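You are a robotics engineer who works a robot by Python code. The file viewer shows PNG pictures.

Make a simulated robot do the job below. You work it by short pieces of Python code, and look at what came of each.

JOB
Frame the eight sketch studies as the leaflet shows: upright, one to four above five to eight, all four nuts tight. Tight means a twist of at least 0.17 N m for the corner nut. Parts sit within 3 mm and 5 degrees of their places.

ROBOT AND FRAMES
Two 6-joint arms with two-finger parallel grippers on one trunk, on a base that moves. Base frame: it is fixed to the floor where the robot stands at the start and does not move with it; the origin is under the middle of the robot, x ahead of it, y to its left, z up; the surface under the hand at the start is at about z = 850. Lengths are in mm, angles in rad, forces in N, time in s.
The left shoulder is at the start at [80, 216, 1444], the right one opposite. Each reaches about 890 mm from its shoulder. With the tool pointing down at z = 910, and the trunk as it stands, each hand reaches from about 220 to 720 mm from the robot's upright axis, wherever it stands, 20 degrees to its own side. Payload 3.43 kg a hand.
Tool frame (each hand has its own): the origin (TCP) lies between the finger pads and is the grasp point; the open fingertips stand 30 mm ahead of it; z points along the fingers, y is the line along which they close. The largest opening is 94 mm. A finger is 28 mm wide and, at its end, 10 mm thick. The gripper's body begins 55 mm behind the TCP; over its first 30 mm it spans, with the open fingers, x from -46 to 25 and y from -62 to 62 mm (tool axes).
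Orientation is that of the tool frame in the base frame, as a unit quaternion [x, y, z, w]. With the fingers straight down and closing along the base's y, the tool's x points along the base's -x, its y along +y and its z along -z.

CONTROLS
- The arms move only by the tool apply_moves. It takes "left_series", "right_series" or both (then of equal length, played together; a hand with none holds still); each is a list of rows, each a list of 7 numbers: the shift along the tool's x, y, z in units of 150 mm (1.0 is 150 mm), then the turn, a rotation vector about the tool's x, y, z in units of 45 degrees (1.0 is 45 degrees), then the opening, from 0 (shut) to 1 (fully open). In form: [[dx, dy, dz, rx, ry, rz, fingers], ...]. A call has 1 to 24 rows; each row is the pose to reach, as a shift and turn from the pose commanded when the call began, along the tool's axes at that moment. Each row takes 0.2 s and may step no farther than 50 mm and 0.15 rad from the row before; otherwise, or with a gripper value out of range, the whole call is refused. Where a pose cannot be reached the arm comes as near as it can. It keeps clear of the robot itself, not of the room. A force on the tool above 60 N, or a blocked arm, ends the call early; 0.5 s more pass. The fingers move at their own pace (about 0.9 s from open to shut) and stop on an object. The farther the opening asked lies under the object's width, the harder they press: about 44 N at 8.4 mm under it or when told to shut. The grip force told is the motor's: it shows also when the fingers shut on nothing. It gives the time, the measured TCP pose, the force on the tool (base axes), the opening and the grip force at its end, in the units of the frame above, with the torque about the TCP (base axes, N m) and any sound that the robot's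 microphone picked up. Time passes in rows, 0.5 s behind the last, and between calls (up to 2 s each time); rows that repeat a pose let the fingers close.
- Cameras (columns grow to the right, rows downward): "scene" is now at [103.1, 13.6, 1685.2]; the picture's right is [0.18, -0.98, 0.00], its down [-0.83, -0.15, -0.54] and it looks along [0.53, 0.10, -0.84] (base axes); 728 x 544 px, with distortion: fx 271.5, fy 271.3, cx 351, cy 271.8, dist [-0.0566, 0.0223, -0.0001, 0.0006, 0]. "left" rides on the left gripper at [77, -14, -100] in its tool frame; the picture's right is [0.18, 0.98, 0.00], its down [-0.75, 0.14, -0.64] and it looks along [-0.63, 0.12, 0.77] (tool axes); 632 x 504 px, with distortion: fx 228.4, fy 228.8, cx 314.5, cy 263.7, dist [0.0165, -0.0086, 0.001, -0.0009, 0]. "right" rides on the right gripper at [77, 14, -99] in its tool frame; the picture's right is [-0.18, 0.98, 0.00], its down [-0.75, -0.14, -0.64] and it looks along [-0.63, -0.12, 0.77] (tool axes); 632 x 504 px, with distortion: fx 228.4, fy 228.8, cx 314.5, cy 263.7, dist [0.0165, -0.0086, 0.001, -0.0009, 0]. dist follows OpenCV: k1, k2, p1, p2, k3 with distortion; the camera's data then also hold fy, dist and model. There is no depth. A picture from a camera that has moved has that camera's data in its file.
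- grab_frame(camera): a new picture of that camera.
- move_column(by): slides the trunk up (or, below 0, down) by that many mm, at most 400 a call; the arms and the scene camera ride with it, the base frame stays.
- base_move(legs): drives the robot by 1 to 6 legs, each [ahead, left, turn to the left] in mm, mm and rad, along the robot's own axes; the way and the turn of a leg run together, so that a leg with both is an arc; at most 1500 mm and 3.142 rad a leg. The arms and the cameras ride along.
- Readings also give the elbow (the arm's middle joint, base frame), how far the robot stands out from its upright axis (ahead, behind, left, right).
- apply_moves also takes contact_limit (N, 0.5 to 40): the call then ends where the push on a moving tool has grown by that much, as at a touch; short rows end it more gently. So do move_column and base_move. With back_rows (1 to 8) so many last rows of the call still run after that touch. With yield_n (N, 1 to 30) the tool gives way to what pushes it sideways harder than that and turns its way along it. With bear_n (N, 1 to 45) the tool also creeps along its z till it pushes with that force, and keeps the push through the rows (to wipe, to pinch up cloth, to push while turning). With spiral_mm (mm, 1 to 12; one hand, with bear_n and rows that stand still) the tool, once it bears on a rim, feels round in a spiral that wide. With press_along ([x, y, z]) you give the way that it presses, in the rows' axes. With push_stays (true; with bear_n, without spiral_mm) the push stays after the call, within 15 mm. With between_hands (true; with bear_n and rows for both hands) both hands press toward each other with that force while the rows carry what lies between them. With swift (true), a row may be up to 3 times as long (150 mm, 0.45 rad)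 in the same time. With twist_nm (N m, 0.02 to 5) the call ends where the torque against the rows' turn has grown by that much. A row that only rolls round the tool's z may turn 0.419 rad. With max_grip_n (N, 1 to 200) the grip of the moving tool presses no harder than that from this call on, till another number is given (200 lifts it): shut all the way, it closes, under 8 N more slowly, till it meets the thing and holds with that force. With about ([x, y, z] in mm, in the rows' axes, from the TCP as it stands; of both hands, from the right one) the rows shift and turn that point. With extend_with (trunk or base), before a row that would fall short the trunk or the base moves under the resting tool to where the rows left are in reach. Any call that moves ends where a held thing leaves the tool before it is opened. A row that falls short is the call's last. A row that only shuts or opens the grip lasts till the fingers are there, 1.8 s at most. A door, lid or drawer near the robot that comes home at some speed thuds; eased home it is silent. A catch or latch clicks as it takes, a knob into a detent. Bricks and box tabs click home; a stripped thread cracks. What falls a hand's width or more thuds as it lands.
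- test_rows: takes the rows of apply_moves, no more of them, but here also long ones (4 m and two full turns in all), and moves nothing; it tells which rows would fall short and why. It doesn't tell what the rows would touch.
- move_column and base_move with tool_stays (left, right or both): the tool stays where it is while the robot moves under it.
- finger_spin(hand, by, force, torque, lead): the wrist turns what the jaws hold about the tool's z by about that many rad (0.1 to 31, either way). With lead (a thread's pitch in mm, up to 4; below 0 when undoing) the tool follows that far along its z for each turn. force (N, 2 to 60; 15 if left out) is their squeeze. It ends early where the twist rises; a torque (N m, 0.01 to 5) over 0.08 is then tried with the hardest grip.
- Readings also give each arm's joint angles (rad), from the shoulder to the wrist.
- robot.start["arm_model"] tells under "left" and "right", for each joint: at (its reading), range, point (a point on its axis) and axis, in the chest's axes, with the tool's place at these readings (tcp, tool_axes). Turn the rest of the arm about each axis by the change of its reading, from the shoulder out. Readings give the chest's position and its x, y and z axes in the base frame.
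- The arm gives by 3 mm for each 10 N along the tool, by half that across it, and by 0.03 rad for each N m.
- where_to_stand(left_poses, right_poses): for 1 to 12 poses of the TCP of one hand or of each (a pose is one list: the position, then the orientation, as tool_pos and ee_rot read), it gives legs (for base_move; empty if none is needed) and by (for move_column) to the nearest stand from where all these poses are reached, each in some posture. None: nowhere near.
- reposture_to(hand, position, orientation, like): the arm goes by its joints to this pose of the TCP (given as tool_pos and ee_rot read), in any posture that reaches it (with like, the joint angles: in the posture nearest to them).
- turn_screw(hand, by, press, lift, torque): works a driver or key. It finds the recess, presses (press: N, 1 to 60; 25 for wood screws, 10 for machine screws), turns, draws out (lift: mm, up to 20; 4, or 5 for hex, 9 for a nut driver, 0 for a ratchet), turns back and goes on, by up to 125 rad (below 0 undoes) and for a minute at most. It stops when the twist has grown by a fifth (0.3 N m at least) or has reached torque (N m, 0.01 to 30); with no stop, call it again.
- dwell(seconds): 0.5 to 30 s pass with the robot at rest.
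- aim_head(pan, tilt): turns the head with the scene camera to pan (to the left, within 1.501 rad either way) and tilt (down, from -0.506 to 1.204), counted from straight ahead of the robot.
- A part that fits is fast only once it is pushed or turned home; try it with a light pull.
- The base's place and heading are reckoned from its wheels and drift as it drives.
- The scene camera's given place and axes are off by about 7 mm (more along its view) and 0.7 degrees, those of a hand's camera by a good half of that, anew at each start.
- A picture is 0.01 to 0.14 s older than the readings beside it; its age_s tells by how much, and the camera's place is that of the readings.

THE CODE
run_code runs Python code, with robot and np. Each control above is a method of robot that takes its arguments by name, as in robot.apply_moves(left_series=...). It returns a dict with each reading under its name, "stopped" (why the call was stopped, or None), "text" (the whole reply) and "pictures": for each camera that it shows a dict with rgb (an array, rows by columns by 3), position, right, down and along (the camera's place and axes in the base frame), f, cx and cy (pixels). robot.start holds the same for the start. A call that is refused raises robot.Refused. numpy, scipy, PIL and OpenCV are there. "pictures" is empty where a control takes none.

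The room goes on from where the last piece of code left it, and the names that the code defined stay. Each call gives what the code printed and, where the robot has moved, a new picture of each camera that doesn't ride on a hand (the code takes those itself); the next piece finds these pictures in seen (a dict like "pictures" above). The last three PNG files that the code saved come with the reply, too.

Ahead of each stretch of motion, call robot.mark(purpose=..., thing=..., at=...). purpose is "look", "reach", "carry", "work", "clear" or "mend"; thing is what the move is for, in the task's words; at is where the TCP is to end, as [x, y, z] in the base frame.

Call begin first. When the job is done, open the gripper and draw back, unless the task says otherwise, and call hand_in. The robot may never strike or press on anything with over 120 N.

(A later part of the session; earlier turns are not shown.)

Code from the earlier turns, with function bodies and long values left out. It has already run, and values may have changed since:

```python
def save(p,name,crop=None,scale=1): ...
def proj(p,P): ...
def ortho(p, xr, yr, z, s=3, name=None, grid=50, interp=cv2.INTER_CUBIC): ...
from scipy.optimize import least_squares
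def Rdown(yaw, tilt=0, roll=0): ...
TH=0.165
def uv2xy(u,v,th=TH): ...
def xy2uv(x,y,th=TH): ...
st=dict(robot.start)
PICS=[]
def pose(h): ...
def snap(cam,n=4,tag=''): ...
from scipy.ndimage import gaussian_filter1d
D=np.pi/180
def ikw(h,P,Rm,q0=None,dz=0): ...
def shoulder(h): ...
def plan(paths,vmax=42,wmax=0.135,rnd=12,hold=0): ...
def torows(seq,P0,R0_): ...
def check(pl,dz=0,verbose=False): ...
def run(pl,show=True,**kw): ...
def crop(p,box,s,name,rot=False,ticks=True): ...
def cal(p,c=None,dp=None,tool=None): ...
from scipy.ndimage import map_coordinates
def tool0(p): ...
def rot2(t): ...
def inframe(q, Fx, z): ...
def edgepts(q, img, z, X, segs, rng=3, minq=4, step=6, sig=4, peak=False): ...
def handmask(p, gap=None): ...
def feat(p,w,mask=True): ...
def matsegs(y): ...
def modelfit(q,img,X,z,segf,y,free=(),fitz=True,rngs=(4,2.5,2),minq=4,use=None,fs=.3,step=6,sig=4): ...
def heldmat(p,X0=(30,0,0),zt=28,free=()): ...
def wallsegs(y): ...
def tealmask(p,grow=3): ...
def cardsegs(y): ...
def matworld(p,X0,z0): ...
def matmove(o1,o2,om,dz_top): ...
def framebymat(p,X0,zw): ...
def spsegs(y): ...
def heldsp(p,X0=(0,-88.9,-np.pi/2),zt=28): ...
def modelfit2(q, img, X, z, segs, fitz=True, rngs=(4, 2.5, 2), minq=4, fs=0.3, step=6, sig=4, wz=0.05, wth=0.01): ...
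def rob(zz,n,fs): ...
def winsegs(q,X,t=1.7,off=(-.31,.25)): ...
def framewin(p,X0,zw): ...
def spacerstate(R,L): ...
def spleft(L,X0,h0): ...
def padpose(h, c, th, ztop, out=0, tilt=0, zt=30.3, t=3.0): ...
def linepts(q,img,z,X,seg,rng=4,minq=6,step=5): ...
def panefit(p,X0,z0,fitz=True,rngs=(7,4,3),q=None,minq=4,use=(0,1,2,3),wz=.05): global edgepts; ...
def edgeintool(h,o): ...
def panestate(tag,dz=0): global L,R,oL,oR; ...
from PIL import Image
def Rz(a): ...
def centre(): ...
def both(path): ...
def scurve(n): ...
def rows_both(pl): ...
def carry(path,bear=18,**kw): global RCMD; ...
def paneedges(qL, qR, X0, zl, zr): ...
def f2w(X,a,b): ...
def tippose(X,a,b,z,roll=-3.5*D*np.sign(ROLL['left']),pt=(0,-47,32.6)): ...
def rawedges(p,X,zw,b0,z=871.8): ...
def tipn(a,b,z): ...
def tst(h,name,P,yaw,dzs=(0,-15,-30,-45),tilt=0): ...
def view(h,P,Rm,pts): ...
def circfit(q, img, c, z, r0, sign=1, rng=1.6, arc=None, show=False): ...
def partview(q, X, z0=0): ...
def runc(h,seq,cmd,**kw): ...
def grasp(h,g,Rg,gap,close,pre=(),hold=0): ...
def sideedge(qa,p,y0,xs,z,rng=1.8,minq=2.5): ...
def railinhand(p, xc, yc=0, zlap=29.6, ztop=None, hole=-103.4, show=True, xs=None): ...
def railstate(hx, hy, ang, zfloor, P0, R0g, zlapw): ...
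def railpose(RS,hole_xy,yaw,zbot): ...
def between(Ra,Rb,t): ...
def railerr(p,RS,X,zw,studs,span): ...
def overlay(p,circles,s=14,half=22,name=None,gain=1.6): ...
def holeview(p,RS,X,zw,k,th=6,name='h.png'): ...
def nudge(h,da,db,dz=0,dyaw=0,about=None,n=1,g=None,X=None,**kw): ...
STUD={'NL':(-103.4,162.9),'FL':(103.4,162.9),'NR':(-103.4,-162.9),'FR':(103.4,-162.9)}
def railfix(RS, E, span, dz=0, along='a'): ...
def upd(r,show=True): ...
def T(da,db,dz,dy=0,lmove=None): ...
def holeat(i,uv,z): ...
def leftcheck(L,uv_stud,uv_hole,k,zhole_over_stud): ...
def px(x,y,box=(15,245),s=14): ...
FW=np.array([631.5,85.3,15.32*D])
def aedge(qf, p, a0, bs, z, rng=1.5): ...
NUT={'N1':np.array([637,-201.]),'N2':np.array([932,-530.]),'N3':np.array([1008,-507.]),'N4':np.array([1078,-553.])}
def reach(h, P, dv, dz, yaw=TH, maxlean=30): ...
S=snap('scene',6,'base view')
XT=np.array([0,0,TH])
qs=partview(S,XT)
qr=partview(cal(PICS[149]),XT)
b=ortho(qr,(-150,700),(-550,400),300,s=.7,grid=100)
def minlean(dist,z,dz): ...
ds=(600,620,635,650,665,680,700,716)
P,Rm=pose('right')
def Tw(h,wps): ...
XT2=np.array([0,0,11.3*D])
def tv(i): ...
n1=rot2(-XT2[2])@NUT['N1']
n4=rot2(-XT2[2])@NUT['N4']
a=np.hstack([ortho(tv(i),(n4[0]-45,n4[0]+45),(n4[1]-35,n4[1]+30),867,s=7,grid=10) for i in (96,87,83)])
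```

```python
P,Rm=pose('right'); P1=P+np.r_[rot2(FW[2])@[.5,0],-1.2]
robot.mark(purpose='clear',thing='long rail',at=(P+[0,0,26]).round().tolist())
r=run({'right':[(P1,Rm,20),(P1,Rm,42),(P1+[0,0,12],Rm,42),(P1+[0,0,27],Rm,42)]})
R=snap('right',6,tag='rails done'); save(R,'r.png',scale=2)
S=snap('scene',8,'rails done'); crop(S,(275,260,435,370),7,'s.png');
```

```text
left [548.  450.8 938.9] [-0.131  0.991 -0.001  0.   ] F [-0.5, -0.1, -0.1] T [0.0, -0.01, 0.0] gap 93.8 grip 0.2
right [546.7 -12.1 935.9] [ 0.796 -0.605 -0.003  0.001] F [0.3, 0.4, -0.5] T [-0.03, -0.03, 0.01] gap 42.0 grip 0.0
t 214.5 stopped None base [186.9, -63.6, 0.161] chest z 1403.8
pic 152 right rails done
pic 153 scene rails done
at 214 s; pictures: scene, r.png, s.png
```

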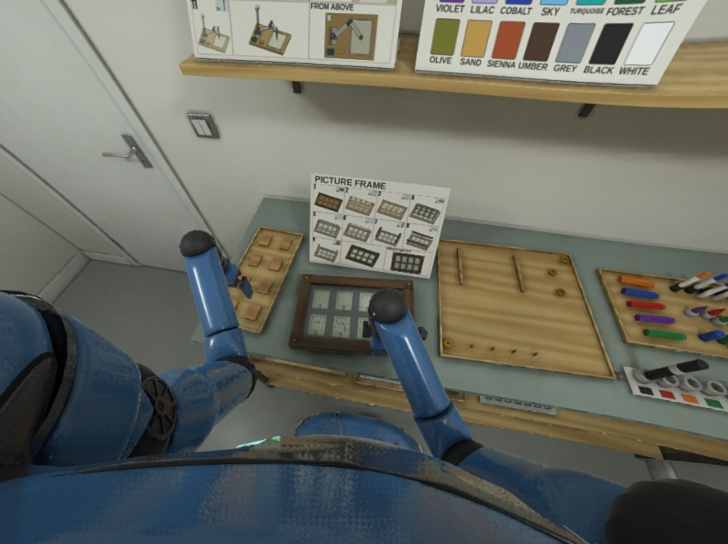

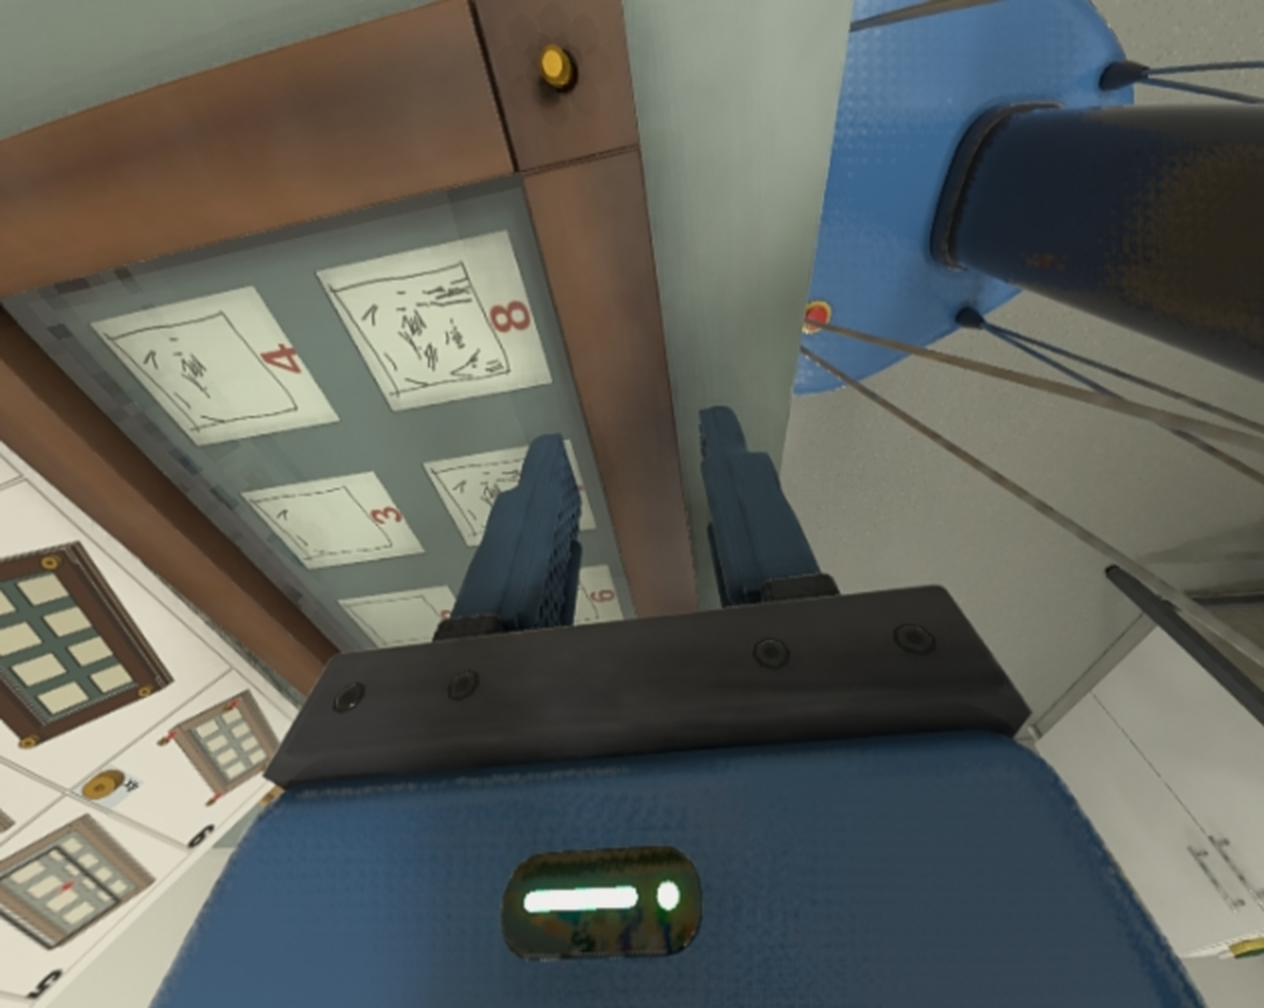

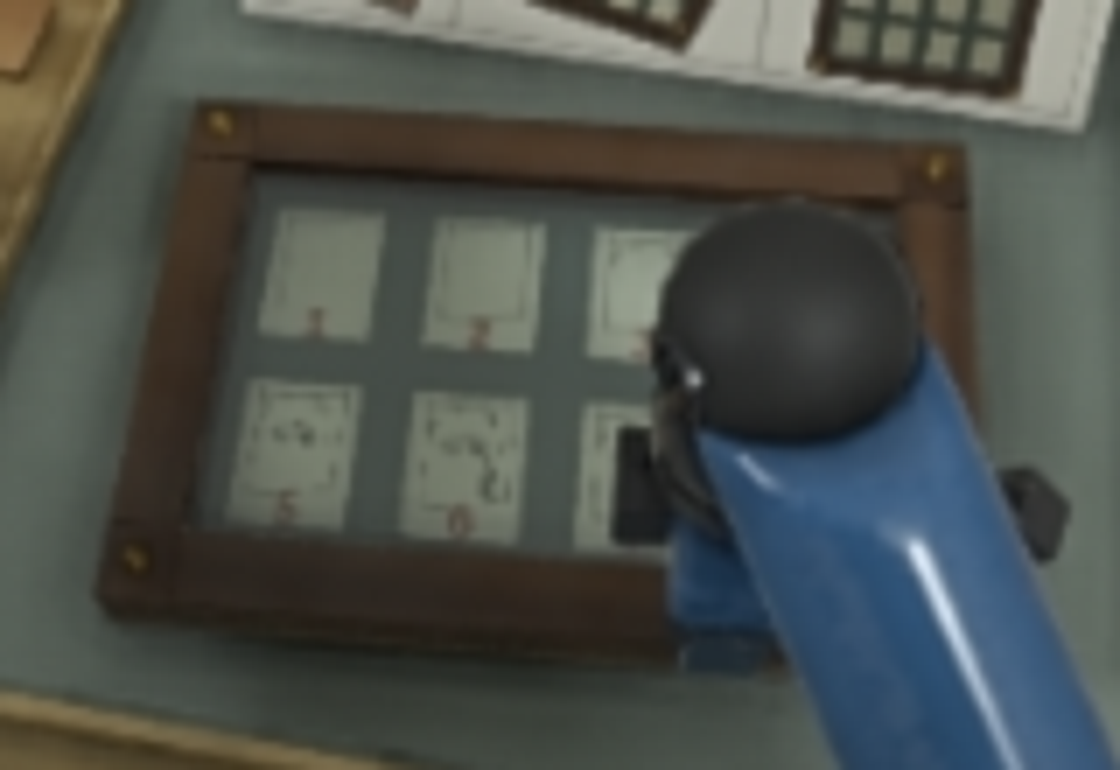

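```python
robot.mark(purpose='reach',thing='corner nut',at=[932,-530,892])
r=upd(robot.base_move(legs=[[4,-265,0]])); STAND=6
print(xy2uv(*st['robot x, y, heading'][:2]),xy2uv(*shoulder('right')[:2]),xy2uv(*shoulder('left')[:2]))
R=snap('right',6,tag='after drive 6'); L=snap('left',6,tag='after drive 6')
Image.fromarray(np.hstack([L['rgb'],R['rgb']])).save('lr.png')
for dx in (-4,0,4):
    for dy in (-4,0,4): XL=framewin(L,FW+[dx,dy,0],872.3)
```

```text
left [591.8 189.9 940.8] [-0.133  0.991 -0.001  0.   ] F [-0.4, 0.6, 0.0] T [0.01, 0.0, -0.04] gap 93.8 grip 0.0
right [ 593.4 -270.9  934. ] [ 0.797 -0.604 -0.003  0.   ] F [0.5, 0.1, 0.0] T [0.02, -0.01, -0.02] gap 42.0 grip 0.1
t 216.9 stopped None base [230.9, -322.2, 0.166] chest z 1403.4
[ 174.8418972  -355.74985732] [ 255.71402778 -574.42173704] [ 256.25969035 -143.13317541]
pic 154 right after drive 6
pic 155 left after drive 6
frame by windows [628.83  86.22] 15.4 873.11 29 0.27
frame by windows [628.83  86.22] 15.4 873.11 29 0.27
frame by windows [628.83  86.22] 15.4 873.11 29 0.27
frame by windows [628.83  86.22] 15.4 873.11 29 0.27
frame by windows [628.83  86.22] 15.4 873.11 29 0.27
frame by windows [628.83  86.22] 15.4 873.11 29 0.27
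frame by windows [630.88  79.28] 15.46 872.86 21 0.28
frame by windows [628.83  86.22] 15.4 873.11 29 0.27
frame by windows [628.83  86.23] 15.4 873.11 28 0.27
at 217 s; pictures: scene, lr.png
```

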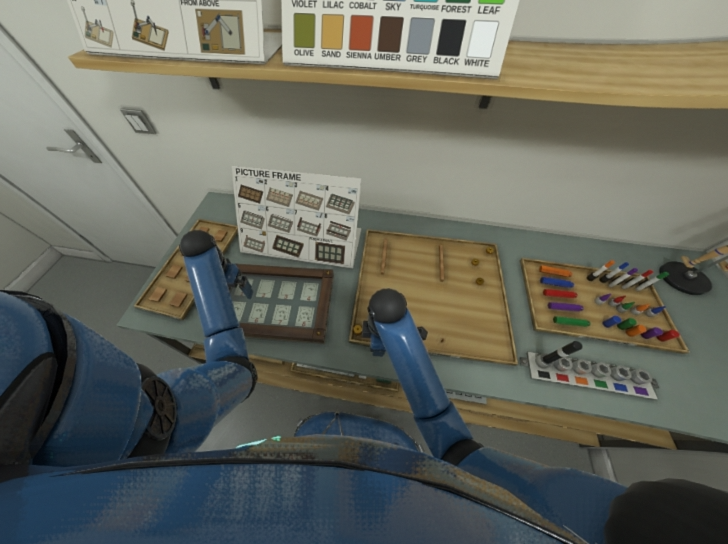

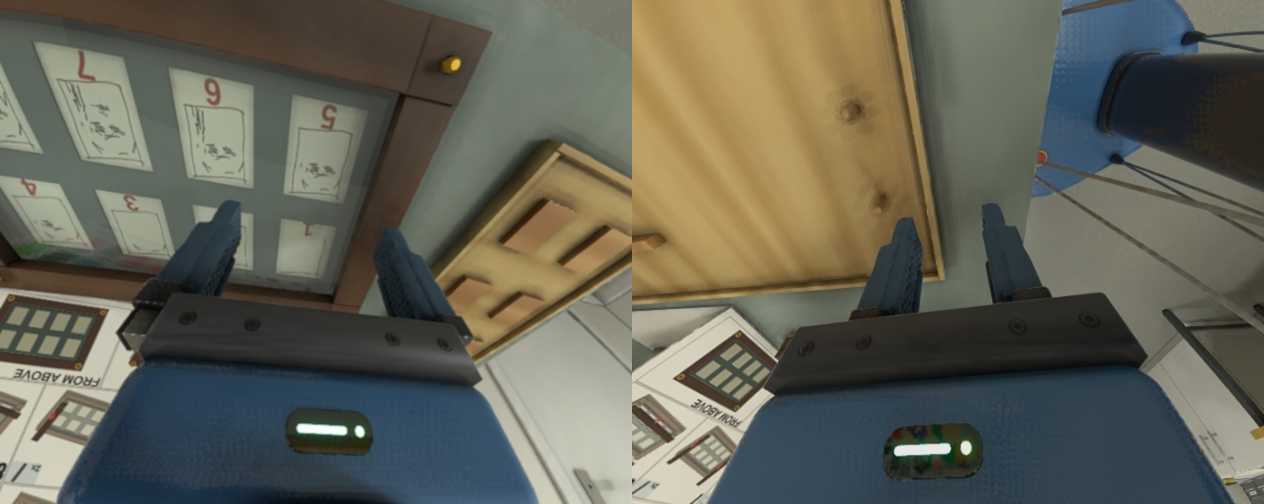

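```python
FWL=np.array([628.83,86.22,15.38*D]); ZWL=873.1
n1=rot2(11.3*D)@[582,-317.5]+[-2,0]; n2=np.array([930.5,-528.]); print(n1)
Pl,Rl=pose('left'); Pr,Rr=pose('right'); R1=Rdown(101.3*D); R2=Rdown(11*D)
pl=plan({'left':[(np.r_[n1+[-5,55],936],between(Rl,R1,.9),36),(np.r_[n1,917],R1,36)],'right':[(np.r_[n2,917],R2,38)]},rnd=10,vmax=44); check(pl)
print(robot.test_rows(**{h+'_series':torows(s,*pose(h)) for h,s in pl.items()})['text'])
robot.mark(purpose='reach',thing='corner nuts',at=[*n2.round().tolist(),892])
r=run(pl)
R=snap('right',6,tag='over N2'); L=snap('left',6,tag='over N1')
Image.fromarray(np.hstack([L['rgb'],R['rgb']])).save('lr.png')
a=ortho(partview(cal(L),np.r_[n1,101.3*D]),(-35,35),(-40,40),869,s=8,grid=10); b=ortho(partview(cal(R),np.r_[n2,11*D]),(-35,35),(-40,40),869,s=8,grid=10)
Image.fromarray(np.hstack([a,b])).save('o.png')
```

```text
[ 630.93063207 -197.30449814]
left 14 rows; max ik err 0.0 at 11 qmin [-0.43  0.01  0.    1.75  0.   -2.01 -0.39] qmax [ 0.55  0.21  0.    2.    0.   -1.93  2.04] maxstep 0.21
right 14 rows; max ik err 0.0 at 9 qmin [-0.59  0.04  0.    0.87 -0.   -1.99 -1.03] qmax [ 0.17  0.72  0.    1.95  0.   -1.59 -0.2 ] maxstep 0.16
every row is in reach
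left [ 631.8 -197.1  916.8] [ 0.773 -0.634  0.    -0.002] F [-0.4, -0.2, 0.9] T [-0.03, 0.02, -0.01] gap 36.2 grip 0.0
right [ 930.6 -526.7  916.9] [-0.096  0.995  0.    -0.002] F [-0.6, 0.4, 0.4] T [-0.04, 0.02, 0.01] gap 37.9 grip 0.0
t 220.2 stopped None base [230.9, -321.9, 0.166] chest z 1403.8
pic 156 right over N2
pic 157 left over N1
at 220 s; pictures: scene, lr.png, o.png
```

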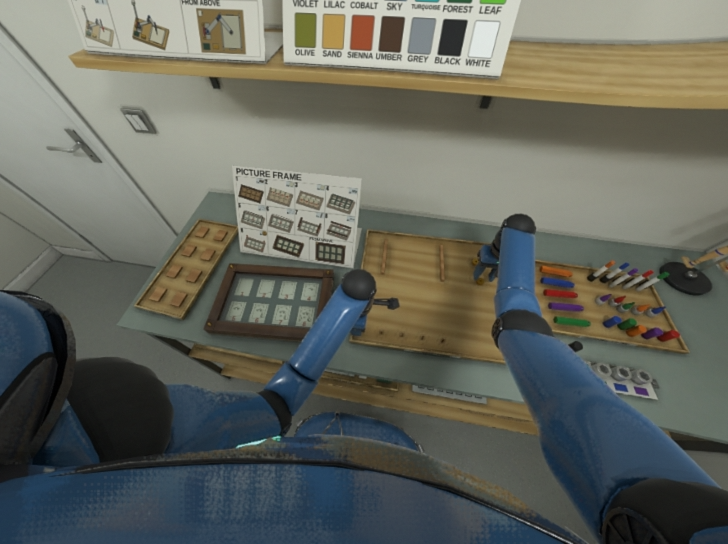

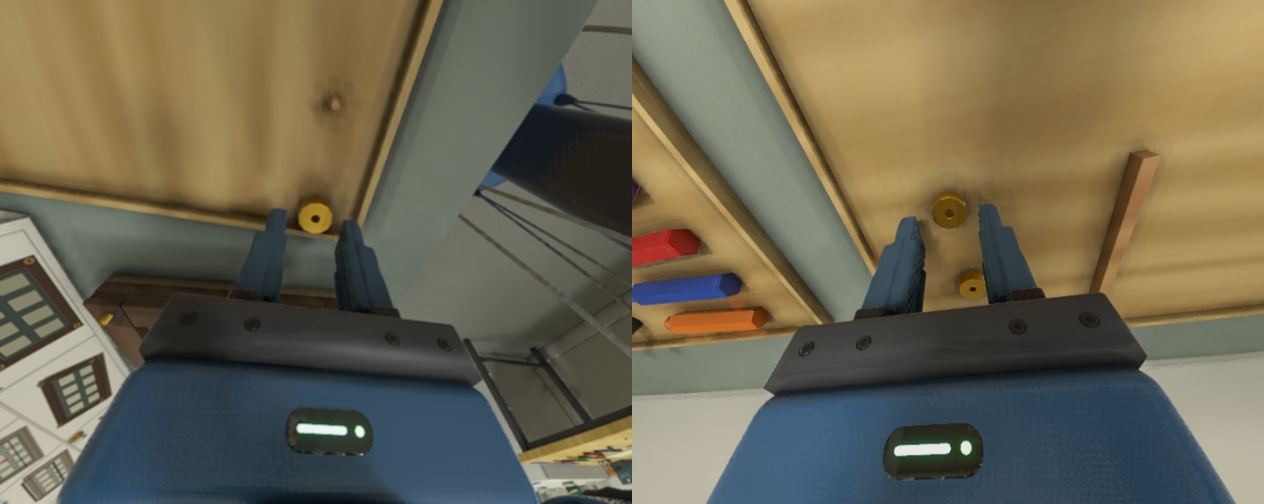

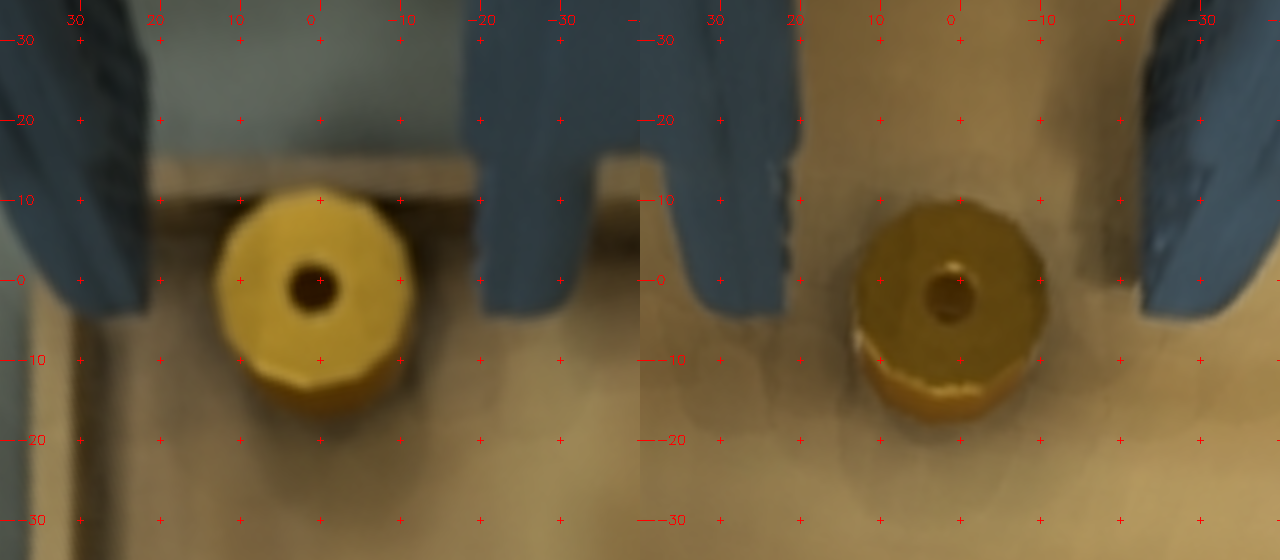

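```python
def nutfit(q,p,c,z,arc=(-115,115),r0=12.2,rng=1.8):
    # outline of the nut's top face: centre, radius across flats and the angle of a flat's normal
    c=np.array(c,float); im=p['rgb'].astype(float); az=np.arctan2(*(c-q['position'][:2])[::-1])
    img=im@np.array([.6,.3,-.9])
    for it in range(3):
        pts=[]
        for a in az+np.arange(arc[0],arc[1]+1,3)*D:
            d=np.arange(r0-rng-1.5,r0+rng+1.5,.05); uv=proj(q,np.c_[c+d[:,None]*[np.cos(a),np.sin(a)],np.full(len(d),z)])
            V=np.stack([map_coordinates(im[...,k],[uv[:,1],uv[:,0]],order=1,mode='nearest') for k in range(3)],1)
            g=np.linalg.norm(gaussian_filter1d(V,7,order=1,axis=0,mode='nearest'),axis=1); j=np.where(abs(d-r0)<=rng,g,-9).argmax()
            w=np.clip(g-.6*g[j],0,None)*(abs(d-d[j])<1.2); dj=(w@d)/w.sum(); pts.append([*(c+dj*np.array([np.cos(a),np.sin(a)])),g[j]])
        pts=np.array(pts); best=None
        for a0 in (0,8,16,24):
            def f(v):
                e=pts[:,:2]-v[:2]; a=(np.arctan2(e[:,1],e[:,0])-v[3]+15*D)%(30*D)-15*D
                return np.linalg.norm(e,axis=1)*np.cos(a)-v[2]
            s=least_squares(f,np.r_[c,r0,a0*D],loss='soft_l1',f_scale=.1)
            if best is None or s.cost<best.cost: best=s
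        c=best.x[:2]
    v=best.x; v[3]=(v[3]+15*D)%(30*D)-15*D; return v,float(np.median(abs(best.fun)))
for p,X,z in ((L,np.r_[n1,101.3*D],867.8),(R,np.r_[n2,11*D],869.3)):
    q=partview(cal(p),X); v,e=nutfit(q,p,(-1,1),z,arc=(-100,100)); h,e2=circfit(q,feat(p,(.5,.3,.2),mask=False),v[:2],z,3.1,sign=0,rng=.9)
    print(p['cam'],q['position'].round(1),v[:3].round(2),round(v[3]/D,1),round(e,2),'hole',h.round(2),round(e2,2))
```

```text
left [ -80.9  -13.8 1017. ] [-0.39  0.88 12.14] 11.0 0.09 hole [-0.39  1.    3.05] 0.04
right [ -76.2   13.8 1014.9] [-2.2   1.22 12.02] 5.4 0.05 hole [-2.34  1.34  3.16] 0.04
at 220 s; pictures: none, as the robot has not moved
```

```python
g1=np.r_[f2w(np.r_[n1,101.3*D],-1.5,.9),890.9]; g2=np.r_[f2w(np.r_[n2,11*D],-2.3,1.25),891.3]; R1=Rdown(101.3*D); R2=Rdown(16.2*D)
robot.mark(purpose='reach',thing='corner nuts',at=g2.round().tolist())
r=run({'left':[(g1+[0,0,z],R1,36) for z in (13,4,0)],'right':[(g2+[0,0,z],R2,38) for z in (13,4,0)]})
if max(np.linalg.norm(st[h+'_wrist_force']) for h in ('left','right'))<3:
    r=run({h:[(*pose(h),17.5)] for h in ('left','right')})
R=snap('right',6,tag='N2 gripped'); L=snap('left',6,tag='N1 gripped')
def nutinhand(p,zt=22,c=(0,0),show=True,tilt=0):
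    q=cal(p,tool=(np.zeros(3),Rdown(0,tilt))); h,e=circfit(q,feat(p,(.5,.3,.2),mask=False),c,-zt,3.1,sign=0,rng=1.6)
    h,e=circfit(q,feat(p,(.5,.3,.2),mask=False),h[:2],-zt,3.1,sign=0,rng=.8)
    if show: print(p['cam'],'nut hole in hand',h.round(2),round(e,2))
    return h,q
ims=[]
for p,z in ((L,868.5),(R,869.3)):
    zt=p['tool'][0][2]-z; h,q=nutinhand(p,zt); print(zt); ims.append(ortho(q,(-30,30),(-35,35),-zt,s=9,grid=10))
Image.fromarray(np.hstack(ims)).save('o.png')
```

```text
left [ 630.  -198.1  896. ] [ 0.773 -0.634 -0.002 -0.001] F [-2.7, 2.1, 15.6] T [0.27, 0.0, 0.05] gap 36.0 grip 0.1
right [ 927.8 -529.1  894.1] [-0.142  0.99   0.     0.002] F [0.2, -0.1, 0.6] T [-0.02, 0.03, -0.03] gap 37.9 grip 0.0
t 221.2 stopped None base [230.8, -321.8, 0.166] chest z 1404.1
pic 158 right N2 gripped
pic 159 left N1 gripped
left nut hole in hand [-1.01  0.06  3.02] 0.07
27.5
right nut hole in hand [ 1.22 -0.09  3.12] 0.07
24.800000000000068
at 221 s; pictures: scene, o.png
```

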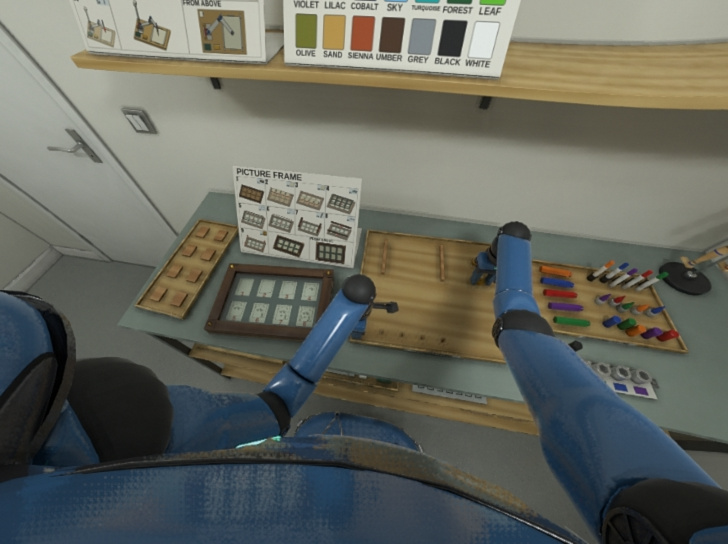

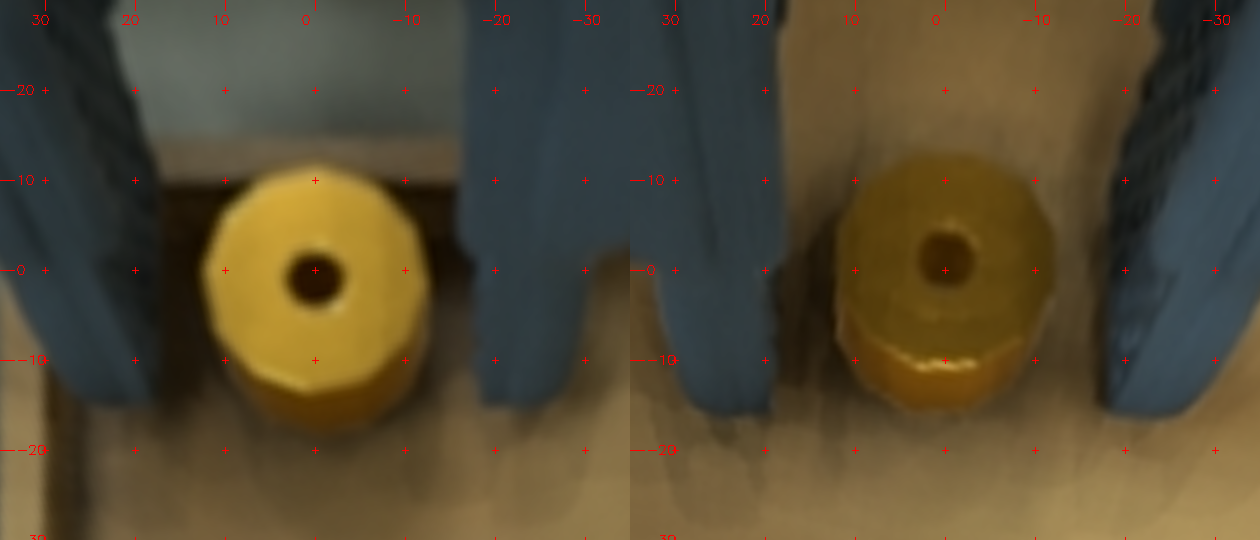

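```python
e=np.r_[rot2(101.3*D)@[-2.8,0],0]
robot.mark(purpose='mend',thing='corner nut',at=(g1+e).round().tolist())
r=runc('left',[(g1+[0,0,6.5],R1,36),(g1+e+[0,0,6.5],R1,36)],(g1,R1))
P,Rm=pose('left'); r=run({'left':[(P+[0,0,z],Rm,36) for z in np.linspace(0,891-P[2],4)[1:]]},contact_limit=3)
R=snap('right',4,tag='at N2'); L=snap('left',4,tag='at N1')
ims=[]
for p,z in ((L,868.5),(R,869.3)):
    zt=p['tool'][0][2]-z; h,q=nutinhand(p,zt); print(zt); ims.append(ortho(q,(-30,30),(-35,35),-zt,s=9,grid=10))
Image.fromarray(np.hstack(ims)).save('o.png')
```

```text
left [ 630.9 -201.   896.1] [ 0.773 -0.635 -0.002  0.002] F [0.3, -0.4, 0.3] T [0.0, 0.0, 0.01] gap 36.1 grip 0.0
right [ 929.  -527.9  893.4] [-0.142  0.99   0.     0.002] F [-0.7, 0.0, 0.8] T [0.0, 0.01, 0.02] gap 37.9 grip 0.1
t 222.1 stopped None base [230.9, -321.9, 0.166] chest z 1402.8
left [ 630.2 -200.3  891.7] [ 0.773 -0.635 -0.002  0.002] F [-0.3, 0.6, -0.4] T [0.02, 0.02, -0.01] gap 36.1 grip 0.1
right [ 929.2 -527.7  893.1] [-0.142  0.99   0.     0.001] F [-0.2, 0.3, -0.1] T [-0.03, 0.01, -0.03] gap 37.9 grip 0.1
t 223.1 stopped None base [230.8, -321.9, 0.166] chest z 1402.8
pic 160 right at N2
pic 161 left at N1
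left nut hole in hand [ 1.88 -0.25  3.01] 0.04
23.200000000000045
right nut hole in hand [-0.11 -0.04  3.13] 0.05
23.800000000000068
at 223 s; pictures: scene, o.png
```

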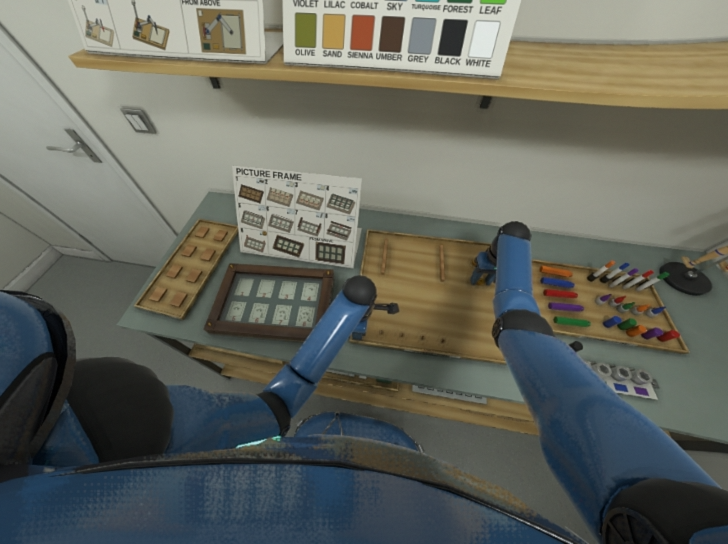

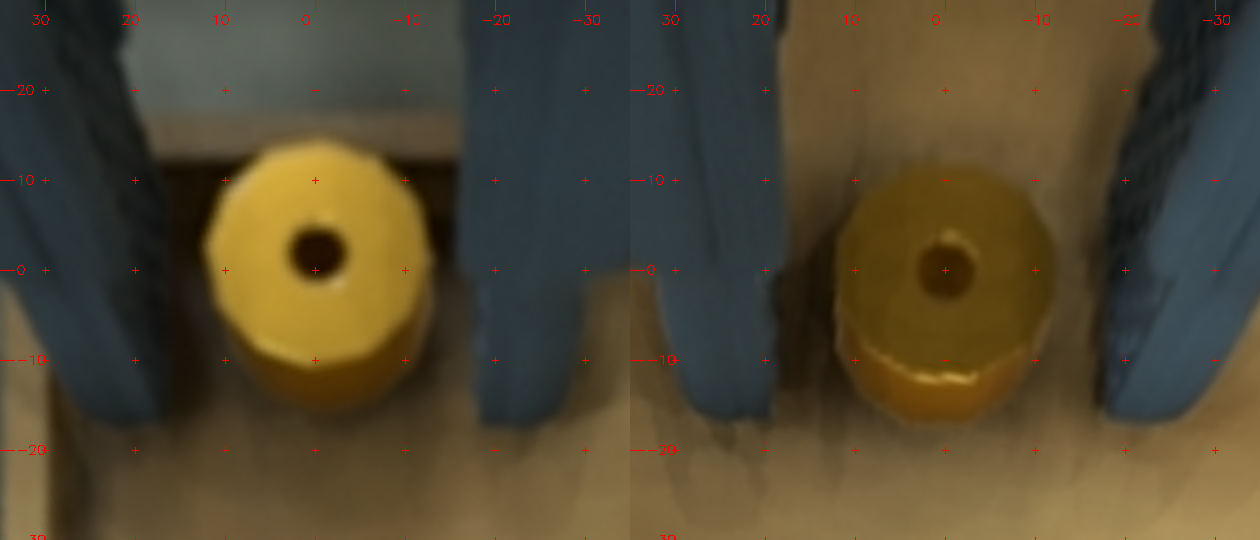

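```python
Pl,Rl=pose('left'); Pr,Rr=pose('right'); Pl=Pl+np.r_[rot2(101.3*D)@[1.0,-.2],-.3]; Pr=Pr+[0,0,-1.4]
robot.mark(purpose='reach',thing='corner nuts',at=Pr.round().tolist())
r=run({'left':[(Pl,Rl,36),(Pl,Rl,17.5)],'right':[(Pr,Rr,38),(Pr,Rr,17.5)]})
R=snap('right',6,tag='N2 gripped'); L=snap('left',6,tag='N1 gripped')
ims=[]; NH={}
for p,z in ((L,868.5),(R,869.3)):
    zt=p['tool'][0][2]-z; h,q=nutinhand(p,zt); print(zt); ims.append(ortho(q,(-30,30),(-35,35),-zt,s=9,grid=10)); NH[p['cam']]=np.r_[h[:2],-zt]
    print(nutfit(q,p,h[:2],-zt,arc=(-50,50)))
Image.fromarray(np.hstack(ims)).save('o.png')
```

```text
left [ 629.6 -199.5  891.6] [ 0.773 -0.635 -0.002  0.002] F [0.4, 0.2, 1.4] T [0.01, 0.05, -0.02] gap 24.0 grip 30.1
right [ 929.3 -527.2  891.3] [-0.142  0.99   0.     0.001] F [0.1, -0.1, -0.4] T [-0.02, 0.0, 0.03] gap 23.4 grip 27.6
t 224.1 stopped None base [230.8, -321.9, 0.166] chest z 1402.8
pic 162 right N2 gripped
pic 163 left N1 gripped
left nut hole in hand [1.09 0.25 3.08] 0.03
23.100000000000023
(array([ 1.53900133,  0.47629862, 11.60642879,  0.16578344]), 0.03993889629748537)
right nut hole in hand [ 0.47 -0.15  2.99] 0.06
22.0
(array([-0.04853655, -0.18328901, 12.4868325 , -0.02834781]), 0.05432807946449181)
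at 224 s; pictures: scene, o.png
```

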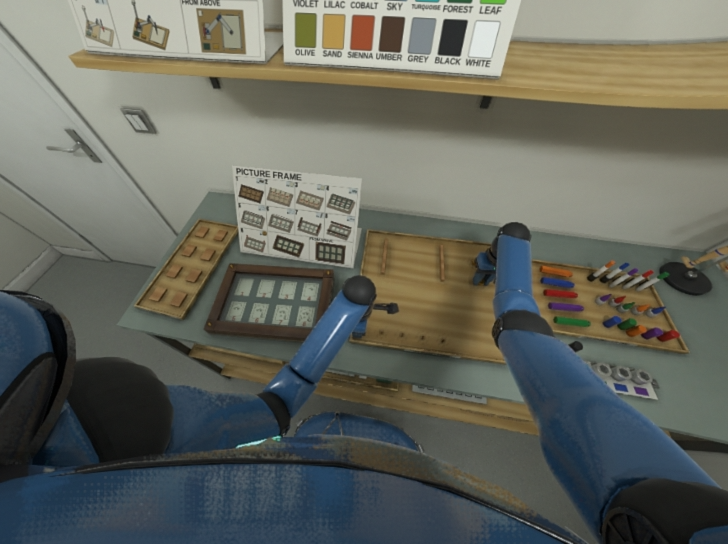

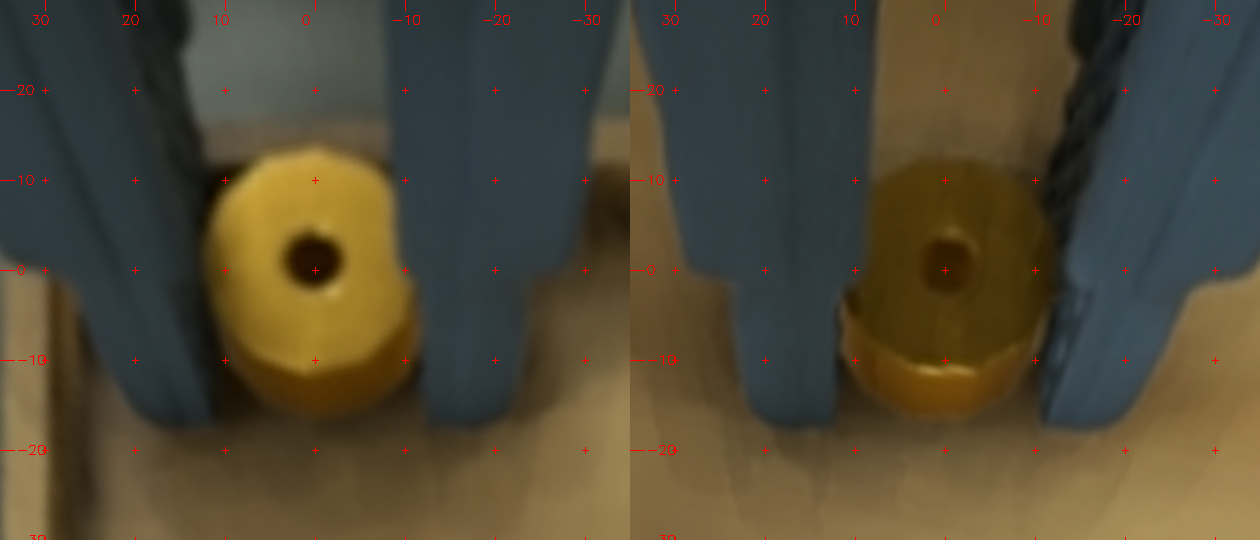

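```python
FW=np.array([628.6,84.6,15.33*D]); ZW=873.9
Pl,Rl=pose('left'); Pr,Rr=pose('right'); Rn=Rdown(FW[2]+np.pi/2)
hl_=np.r_[f2w(FWL,-103.4,162.9+13),ZWL+23.7+34.5+5]; hr_=np.r_[f2w(FW,-103.4,-162.9+13),ZW+23.7+34.5+6]
pl=plan({'left':[(Pl+[0,0,30],Rl,17.5),(np.r_[uv2xy(605,-200),934],Rl,17.5),(np.r_[uv2xy(560,60),934],Rn,17.5),(hl_,Rn,17.5)],
         'right':[(Pr+[0,0,22],Rr,17.5),(np.r_[uv2xy(640,-330),938],between(Rr,Rn,.75),17.5),(hr_,Rn,17.5)]},rnd=10,vmax=44)
check(pl); print(robot.test_rows(**{h+'_series':torows(s,*pose(h)) for h,s in pl.items()})['text'])
print(min(np.linalg.norm(a[0]-b[0]) for a,b in zip(pl['left'],pl['right'])))
```

```text
left 15 rows; max ik err 0.0 at 10 qmin [-0.45 -0.02  0.    1.85 -0.   -2.01  0.83] qmax [ 0.84  0.12  0.    2.02  0.   -1.91  2.05] maxstep 0.11
right 15 rows; max ik err 0.0 at 4 qmin [-0.94  0.3   0.    0.89 -0.   -1.92 -0.74] qmax [ 0.17  0.7   0.    1.62  0.   -1.58 -0.3 ] maxstep 0.18
every row is in reach
327.21657933312156
at 224 s; pictures: scene
```

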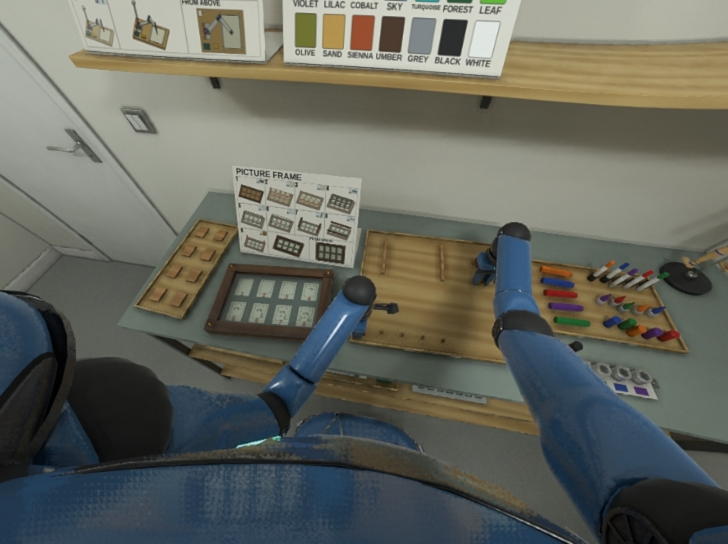

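```python
hl_[2]+=1.2
pl=plan({'left':[(Pl+[0,0,30],Rl,17.5),(np.r_[uv2xy(610,-200),934],Rl,17.5),(np.r_[uv2xy(570,60),937],Rn,17.5),(hl_,Rn,17.5)],
         'right':[(Pr+[0,0,22],Rr,17.5),(np.r_[uv2xy(640,-330),939],between(Rr,Rn,.75),17.5),(hr_,Rn,17.5)]},rnd=10,vmax=44)
check(pl)
robot.mark(purpose='carry',thing='corner nuts',at=[*f2w(FW,*STUD['NR']).round().tolist(),931])
r=run(pl)
R=snap('right',6,tag='N2 near NR'); L=snap('left',6,tag='N1 near NL')
XL=framewin(L,FWL,ZWL); XR=framewin(R,FW,ZW)
Image.fromarray(np.hstack([L['rgb'],R['rgb']])).save('lr.png')
ims=[]
for p,X,k in ((L,XL,'NL'),(R,XR,'NR')):
    nutinhand(p,-NH[p['cam']][2])
    q=partview(cal(p),np.r_[f2w(X[0],*STUD[k]),X[0][2]+np.pi/2],X[1]+23.7); ims.append(ortho(q,(-20,40),(-35,35),0,s=9,grid=10))
Image.fromarray(np.hstack(ims)).save('o.png')
```

```text
left 15 rows; max ik err 0.0 at 7 qmin [-0.45  0.    0.    1.85 -0.   -2.01  0.83] qmax [ 0.84  0.12  0.    2.    0.   -1.91  2.05] maxstep 0.11
right 15 rows; max ik err 0.0 at 4 qmin [-0.94  0.3   0.    0.89 -0.   -1.93 -0.74] qmax [ 0.17  0.7   0.    1.63  0.   -1.58 -0.3 ] maxstep 0.18
left [481.9 229.1 936. ] [ 0.796 -0.606  0.001  0.   ] F [-0.1, -0.6, -1.1] T [-0.02, -0.01, 0.0] gap 24.0 grip 30.3
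right [567.8 -87.2 935.5] [ 0.794 -0.607  0.003 -0.002] F [0.1, -0.6, 0.7] T [-0.02, 0.05, -0.01] gap 23.4 grip 28.0
t 227.7 stopped None base [230.9, -321.9, 0.166] chest z 1402.8
pic 164 right N2 near NR
pic 165 left N1 near NL
frame by windows [626.65  87.43] 15.39 872.41 7 0.05
frame by windows [629.22  83.01] 15.24 873.2 11 0.22
left nut hole in hand [1.11 0.25 3.16] 0.06
right nut hole in hand [ 0.63 -0.21  3.21] 0.04
at 228 s; pictures: scene, lr.png, o.png
```

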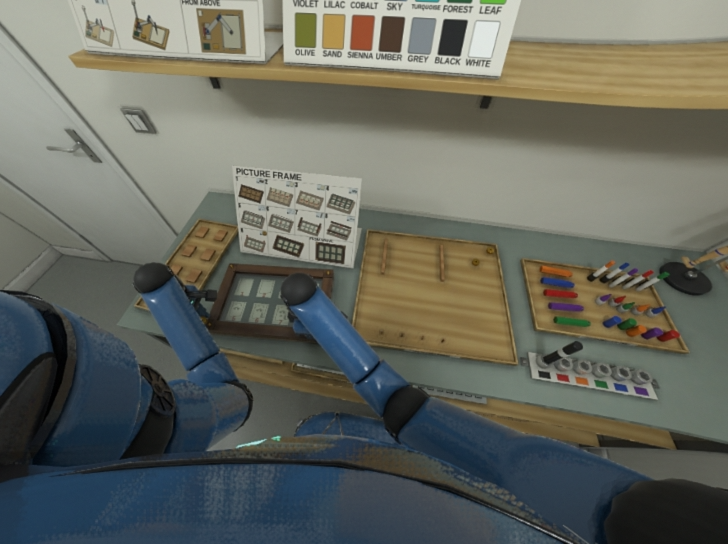

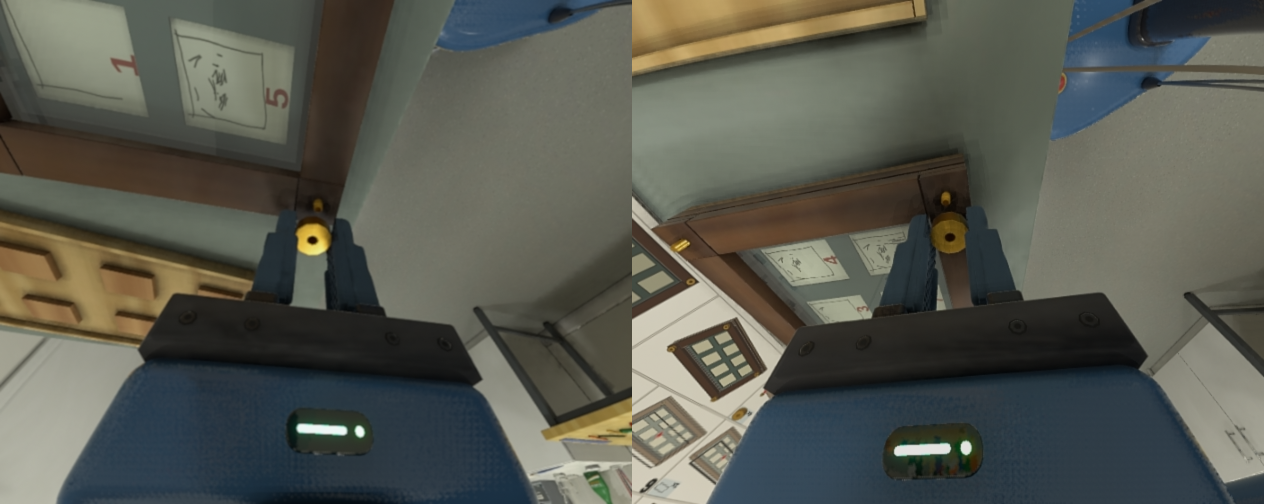

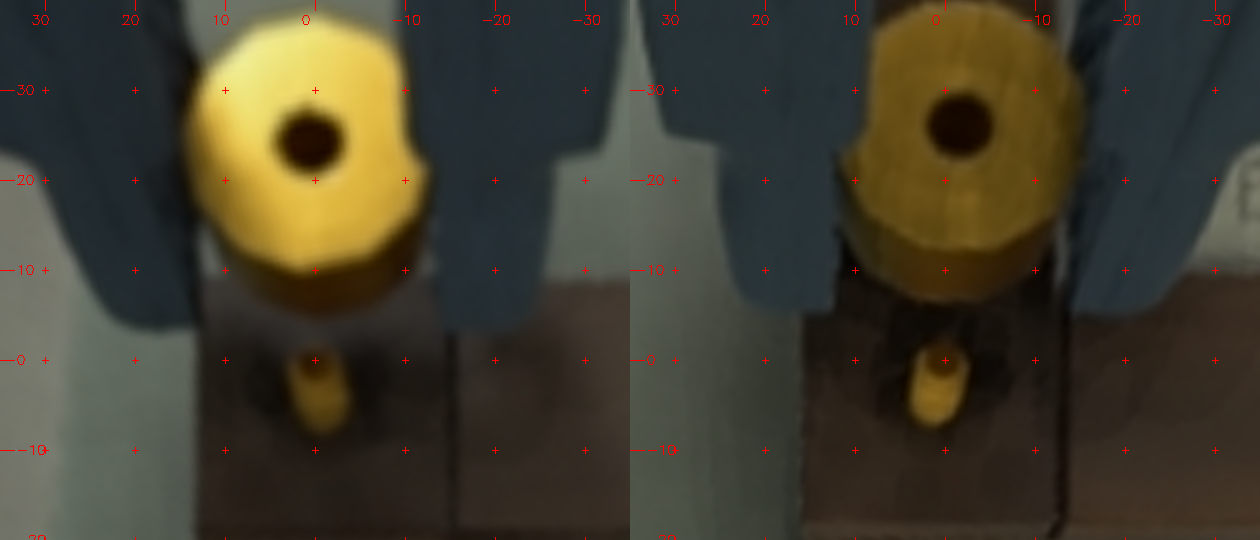

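```python
def nutworld(p,nh=None):
    P,Rm=p['tool']; nh=NH[p['cam']] if nh is None else nh; return P+Rm@(Rdown(0).T@(nh+[0,0,-11.5]))
def nuterr(p,X,k,off=(0,0),nh=None):
    n=nutworld(p,nh); s=np.r_[f2w(X[0],*STUD[k])+rot2(X[0][2]+np.pi/2)@off,X[1]+23.7]; e=n-s
    print(p['cam'],'nut bottom - stud tip (a,b,z)',np.r_[rot2(-X[0][2])@e[:2],e[2]].round(2)); return e
NH['right'][:2]=[.6,-.2]
eL=nuterr(L,XL,'NL',(-.2,0)); eR=nuterr(R,XR,'NR',(-.2,.1))
pl={}
for h,e in (('left',eL),('right',eR)):
    P,Rm=pose(h); pl[h]=[(P-np.r_[e[:2]*k,(e[2]-2.5)*k],Rm,17.5) for k in (.6,1)]
robot.mark(purpose='carry',thing='corner nuts',at=pl['right'][-1][0].round().tolist())
r=run(pl)
R=snap('right',6,tag='N2 over NR'); L=snap('left',6,tag='N1 over NL')
XL=framewin(L,XL[0],XL[1]); XR=framewin(R,XR[0],XR[1])
eL=nuterr(L,XL,'NL',(-.2,0)); eR=nuterr(R,XR,'NR',(-.2,.1))
```

```text
left nut bottom - stud tip (a,b,z) [ 1.24 13.34  5.29]
right nut bottom - stud tip (a,b,z) [-0.08 15.55  5.1 ]
left [484.7 215.5 933. ] [ 0.796 -0.606  0.001  0.   ] F [-0.1, -0.3, -0.4] T [0.01, 0.0, -0.02] gap 24.0 grip 30.6
right [ 571.4 -100.9  932.3] [ 0.794 -0.607  0.003 -0.002] F [0.0, -0.4, -0.7] T [0.01, 0.03, -0.02] gap 23.4 grip 27.4
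t 228.5 stopped None base [230.8, -321.9, 0.166] chest z 1402.8
pic 166 right N2 over NR
pic 167 left N1 over NL
frame by windows [626.58  87.29] 15.32 873.25 9 0.05
frame by windows [629.89  84.52] 15.22 872.3 10 0.15
left nut bottom - stud tip (a,b,z) [ 0.23 -0.52  1.45]
right nut bottom - stud tip (a,b,z) [-1.19  0.06  2.8 ]
at 229 s; pictures: scene
```

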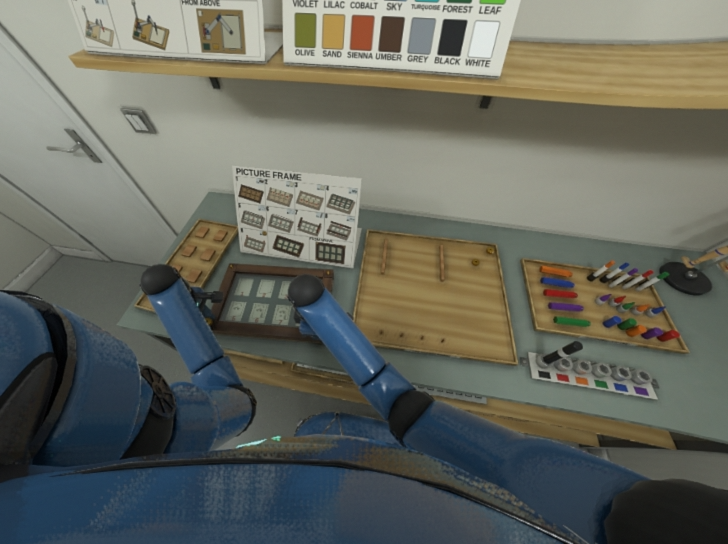

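```python
def corner(p,X,k,yaw=np.pi/2): return partview(cal(p),np.r_[f2w(X[0],*STUD[k]),X[0][2]+yaw],X[1]+23.7)
X165=framewin(PICS[165],FWL,ZWL); X164=framewin(PICS[164],FW,ZW)
a=np.hstack([ortho(corner(p,X,'NL'),(-25,25),(-30,30),-10.5,s=10,grid=5) for p,X in ((PICS[165],X165),(L,XL))])
b=np.hstack([ortho(corner(p,X,'NR'),(-25,25),(-30,30),-10.5,s=10,grid=5) for p,X in ((PICS[164],X164),(R,XR))])
Image.fromarray(np.vstack([a,b])).save('o.png')
for p,X,k in ((PICS[165],X165,'NL'),(L,XL,'NL'),(PICS[164],X164,'NR'),(R,XR,'NR')):
    q=corner(p,X,k); xs=np.arange(-40,-18,4) if k=='NL' else np.arange(-12,-8,1.5)
    print(k,sideedge(q,p,15.2,xs,-10.5,rng=2.5)[:,1].round(2))
```

```text
frame by windows [626.65  87.43] 15.39 872.41 7 0.05
frame by windows [629.22  83.01] 15.24 873.2 11 0.22
NL [15.6  15.62 15.63 15.55 15.48 15.43]
NL [15.49 15.5  15.48 15.42 15.37 15.36]
NR [16.16 16.18 16.21]
NR [16.8  16.8  16.78]
at 229 s; pictures: o.png
```

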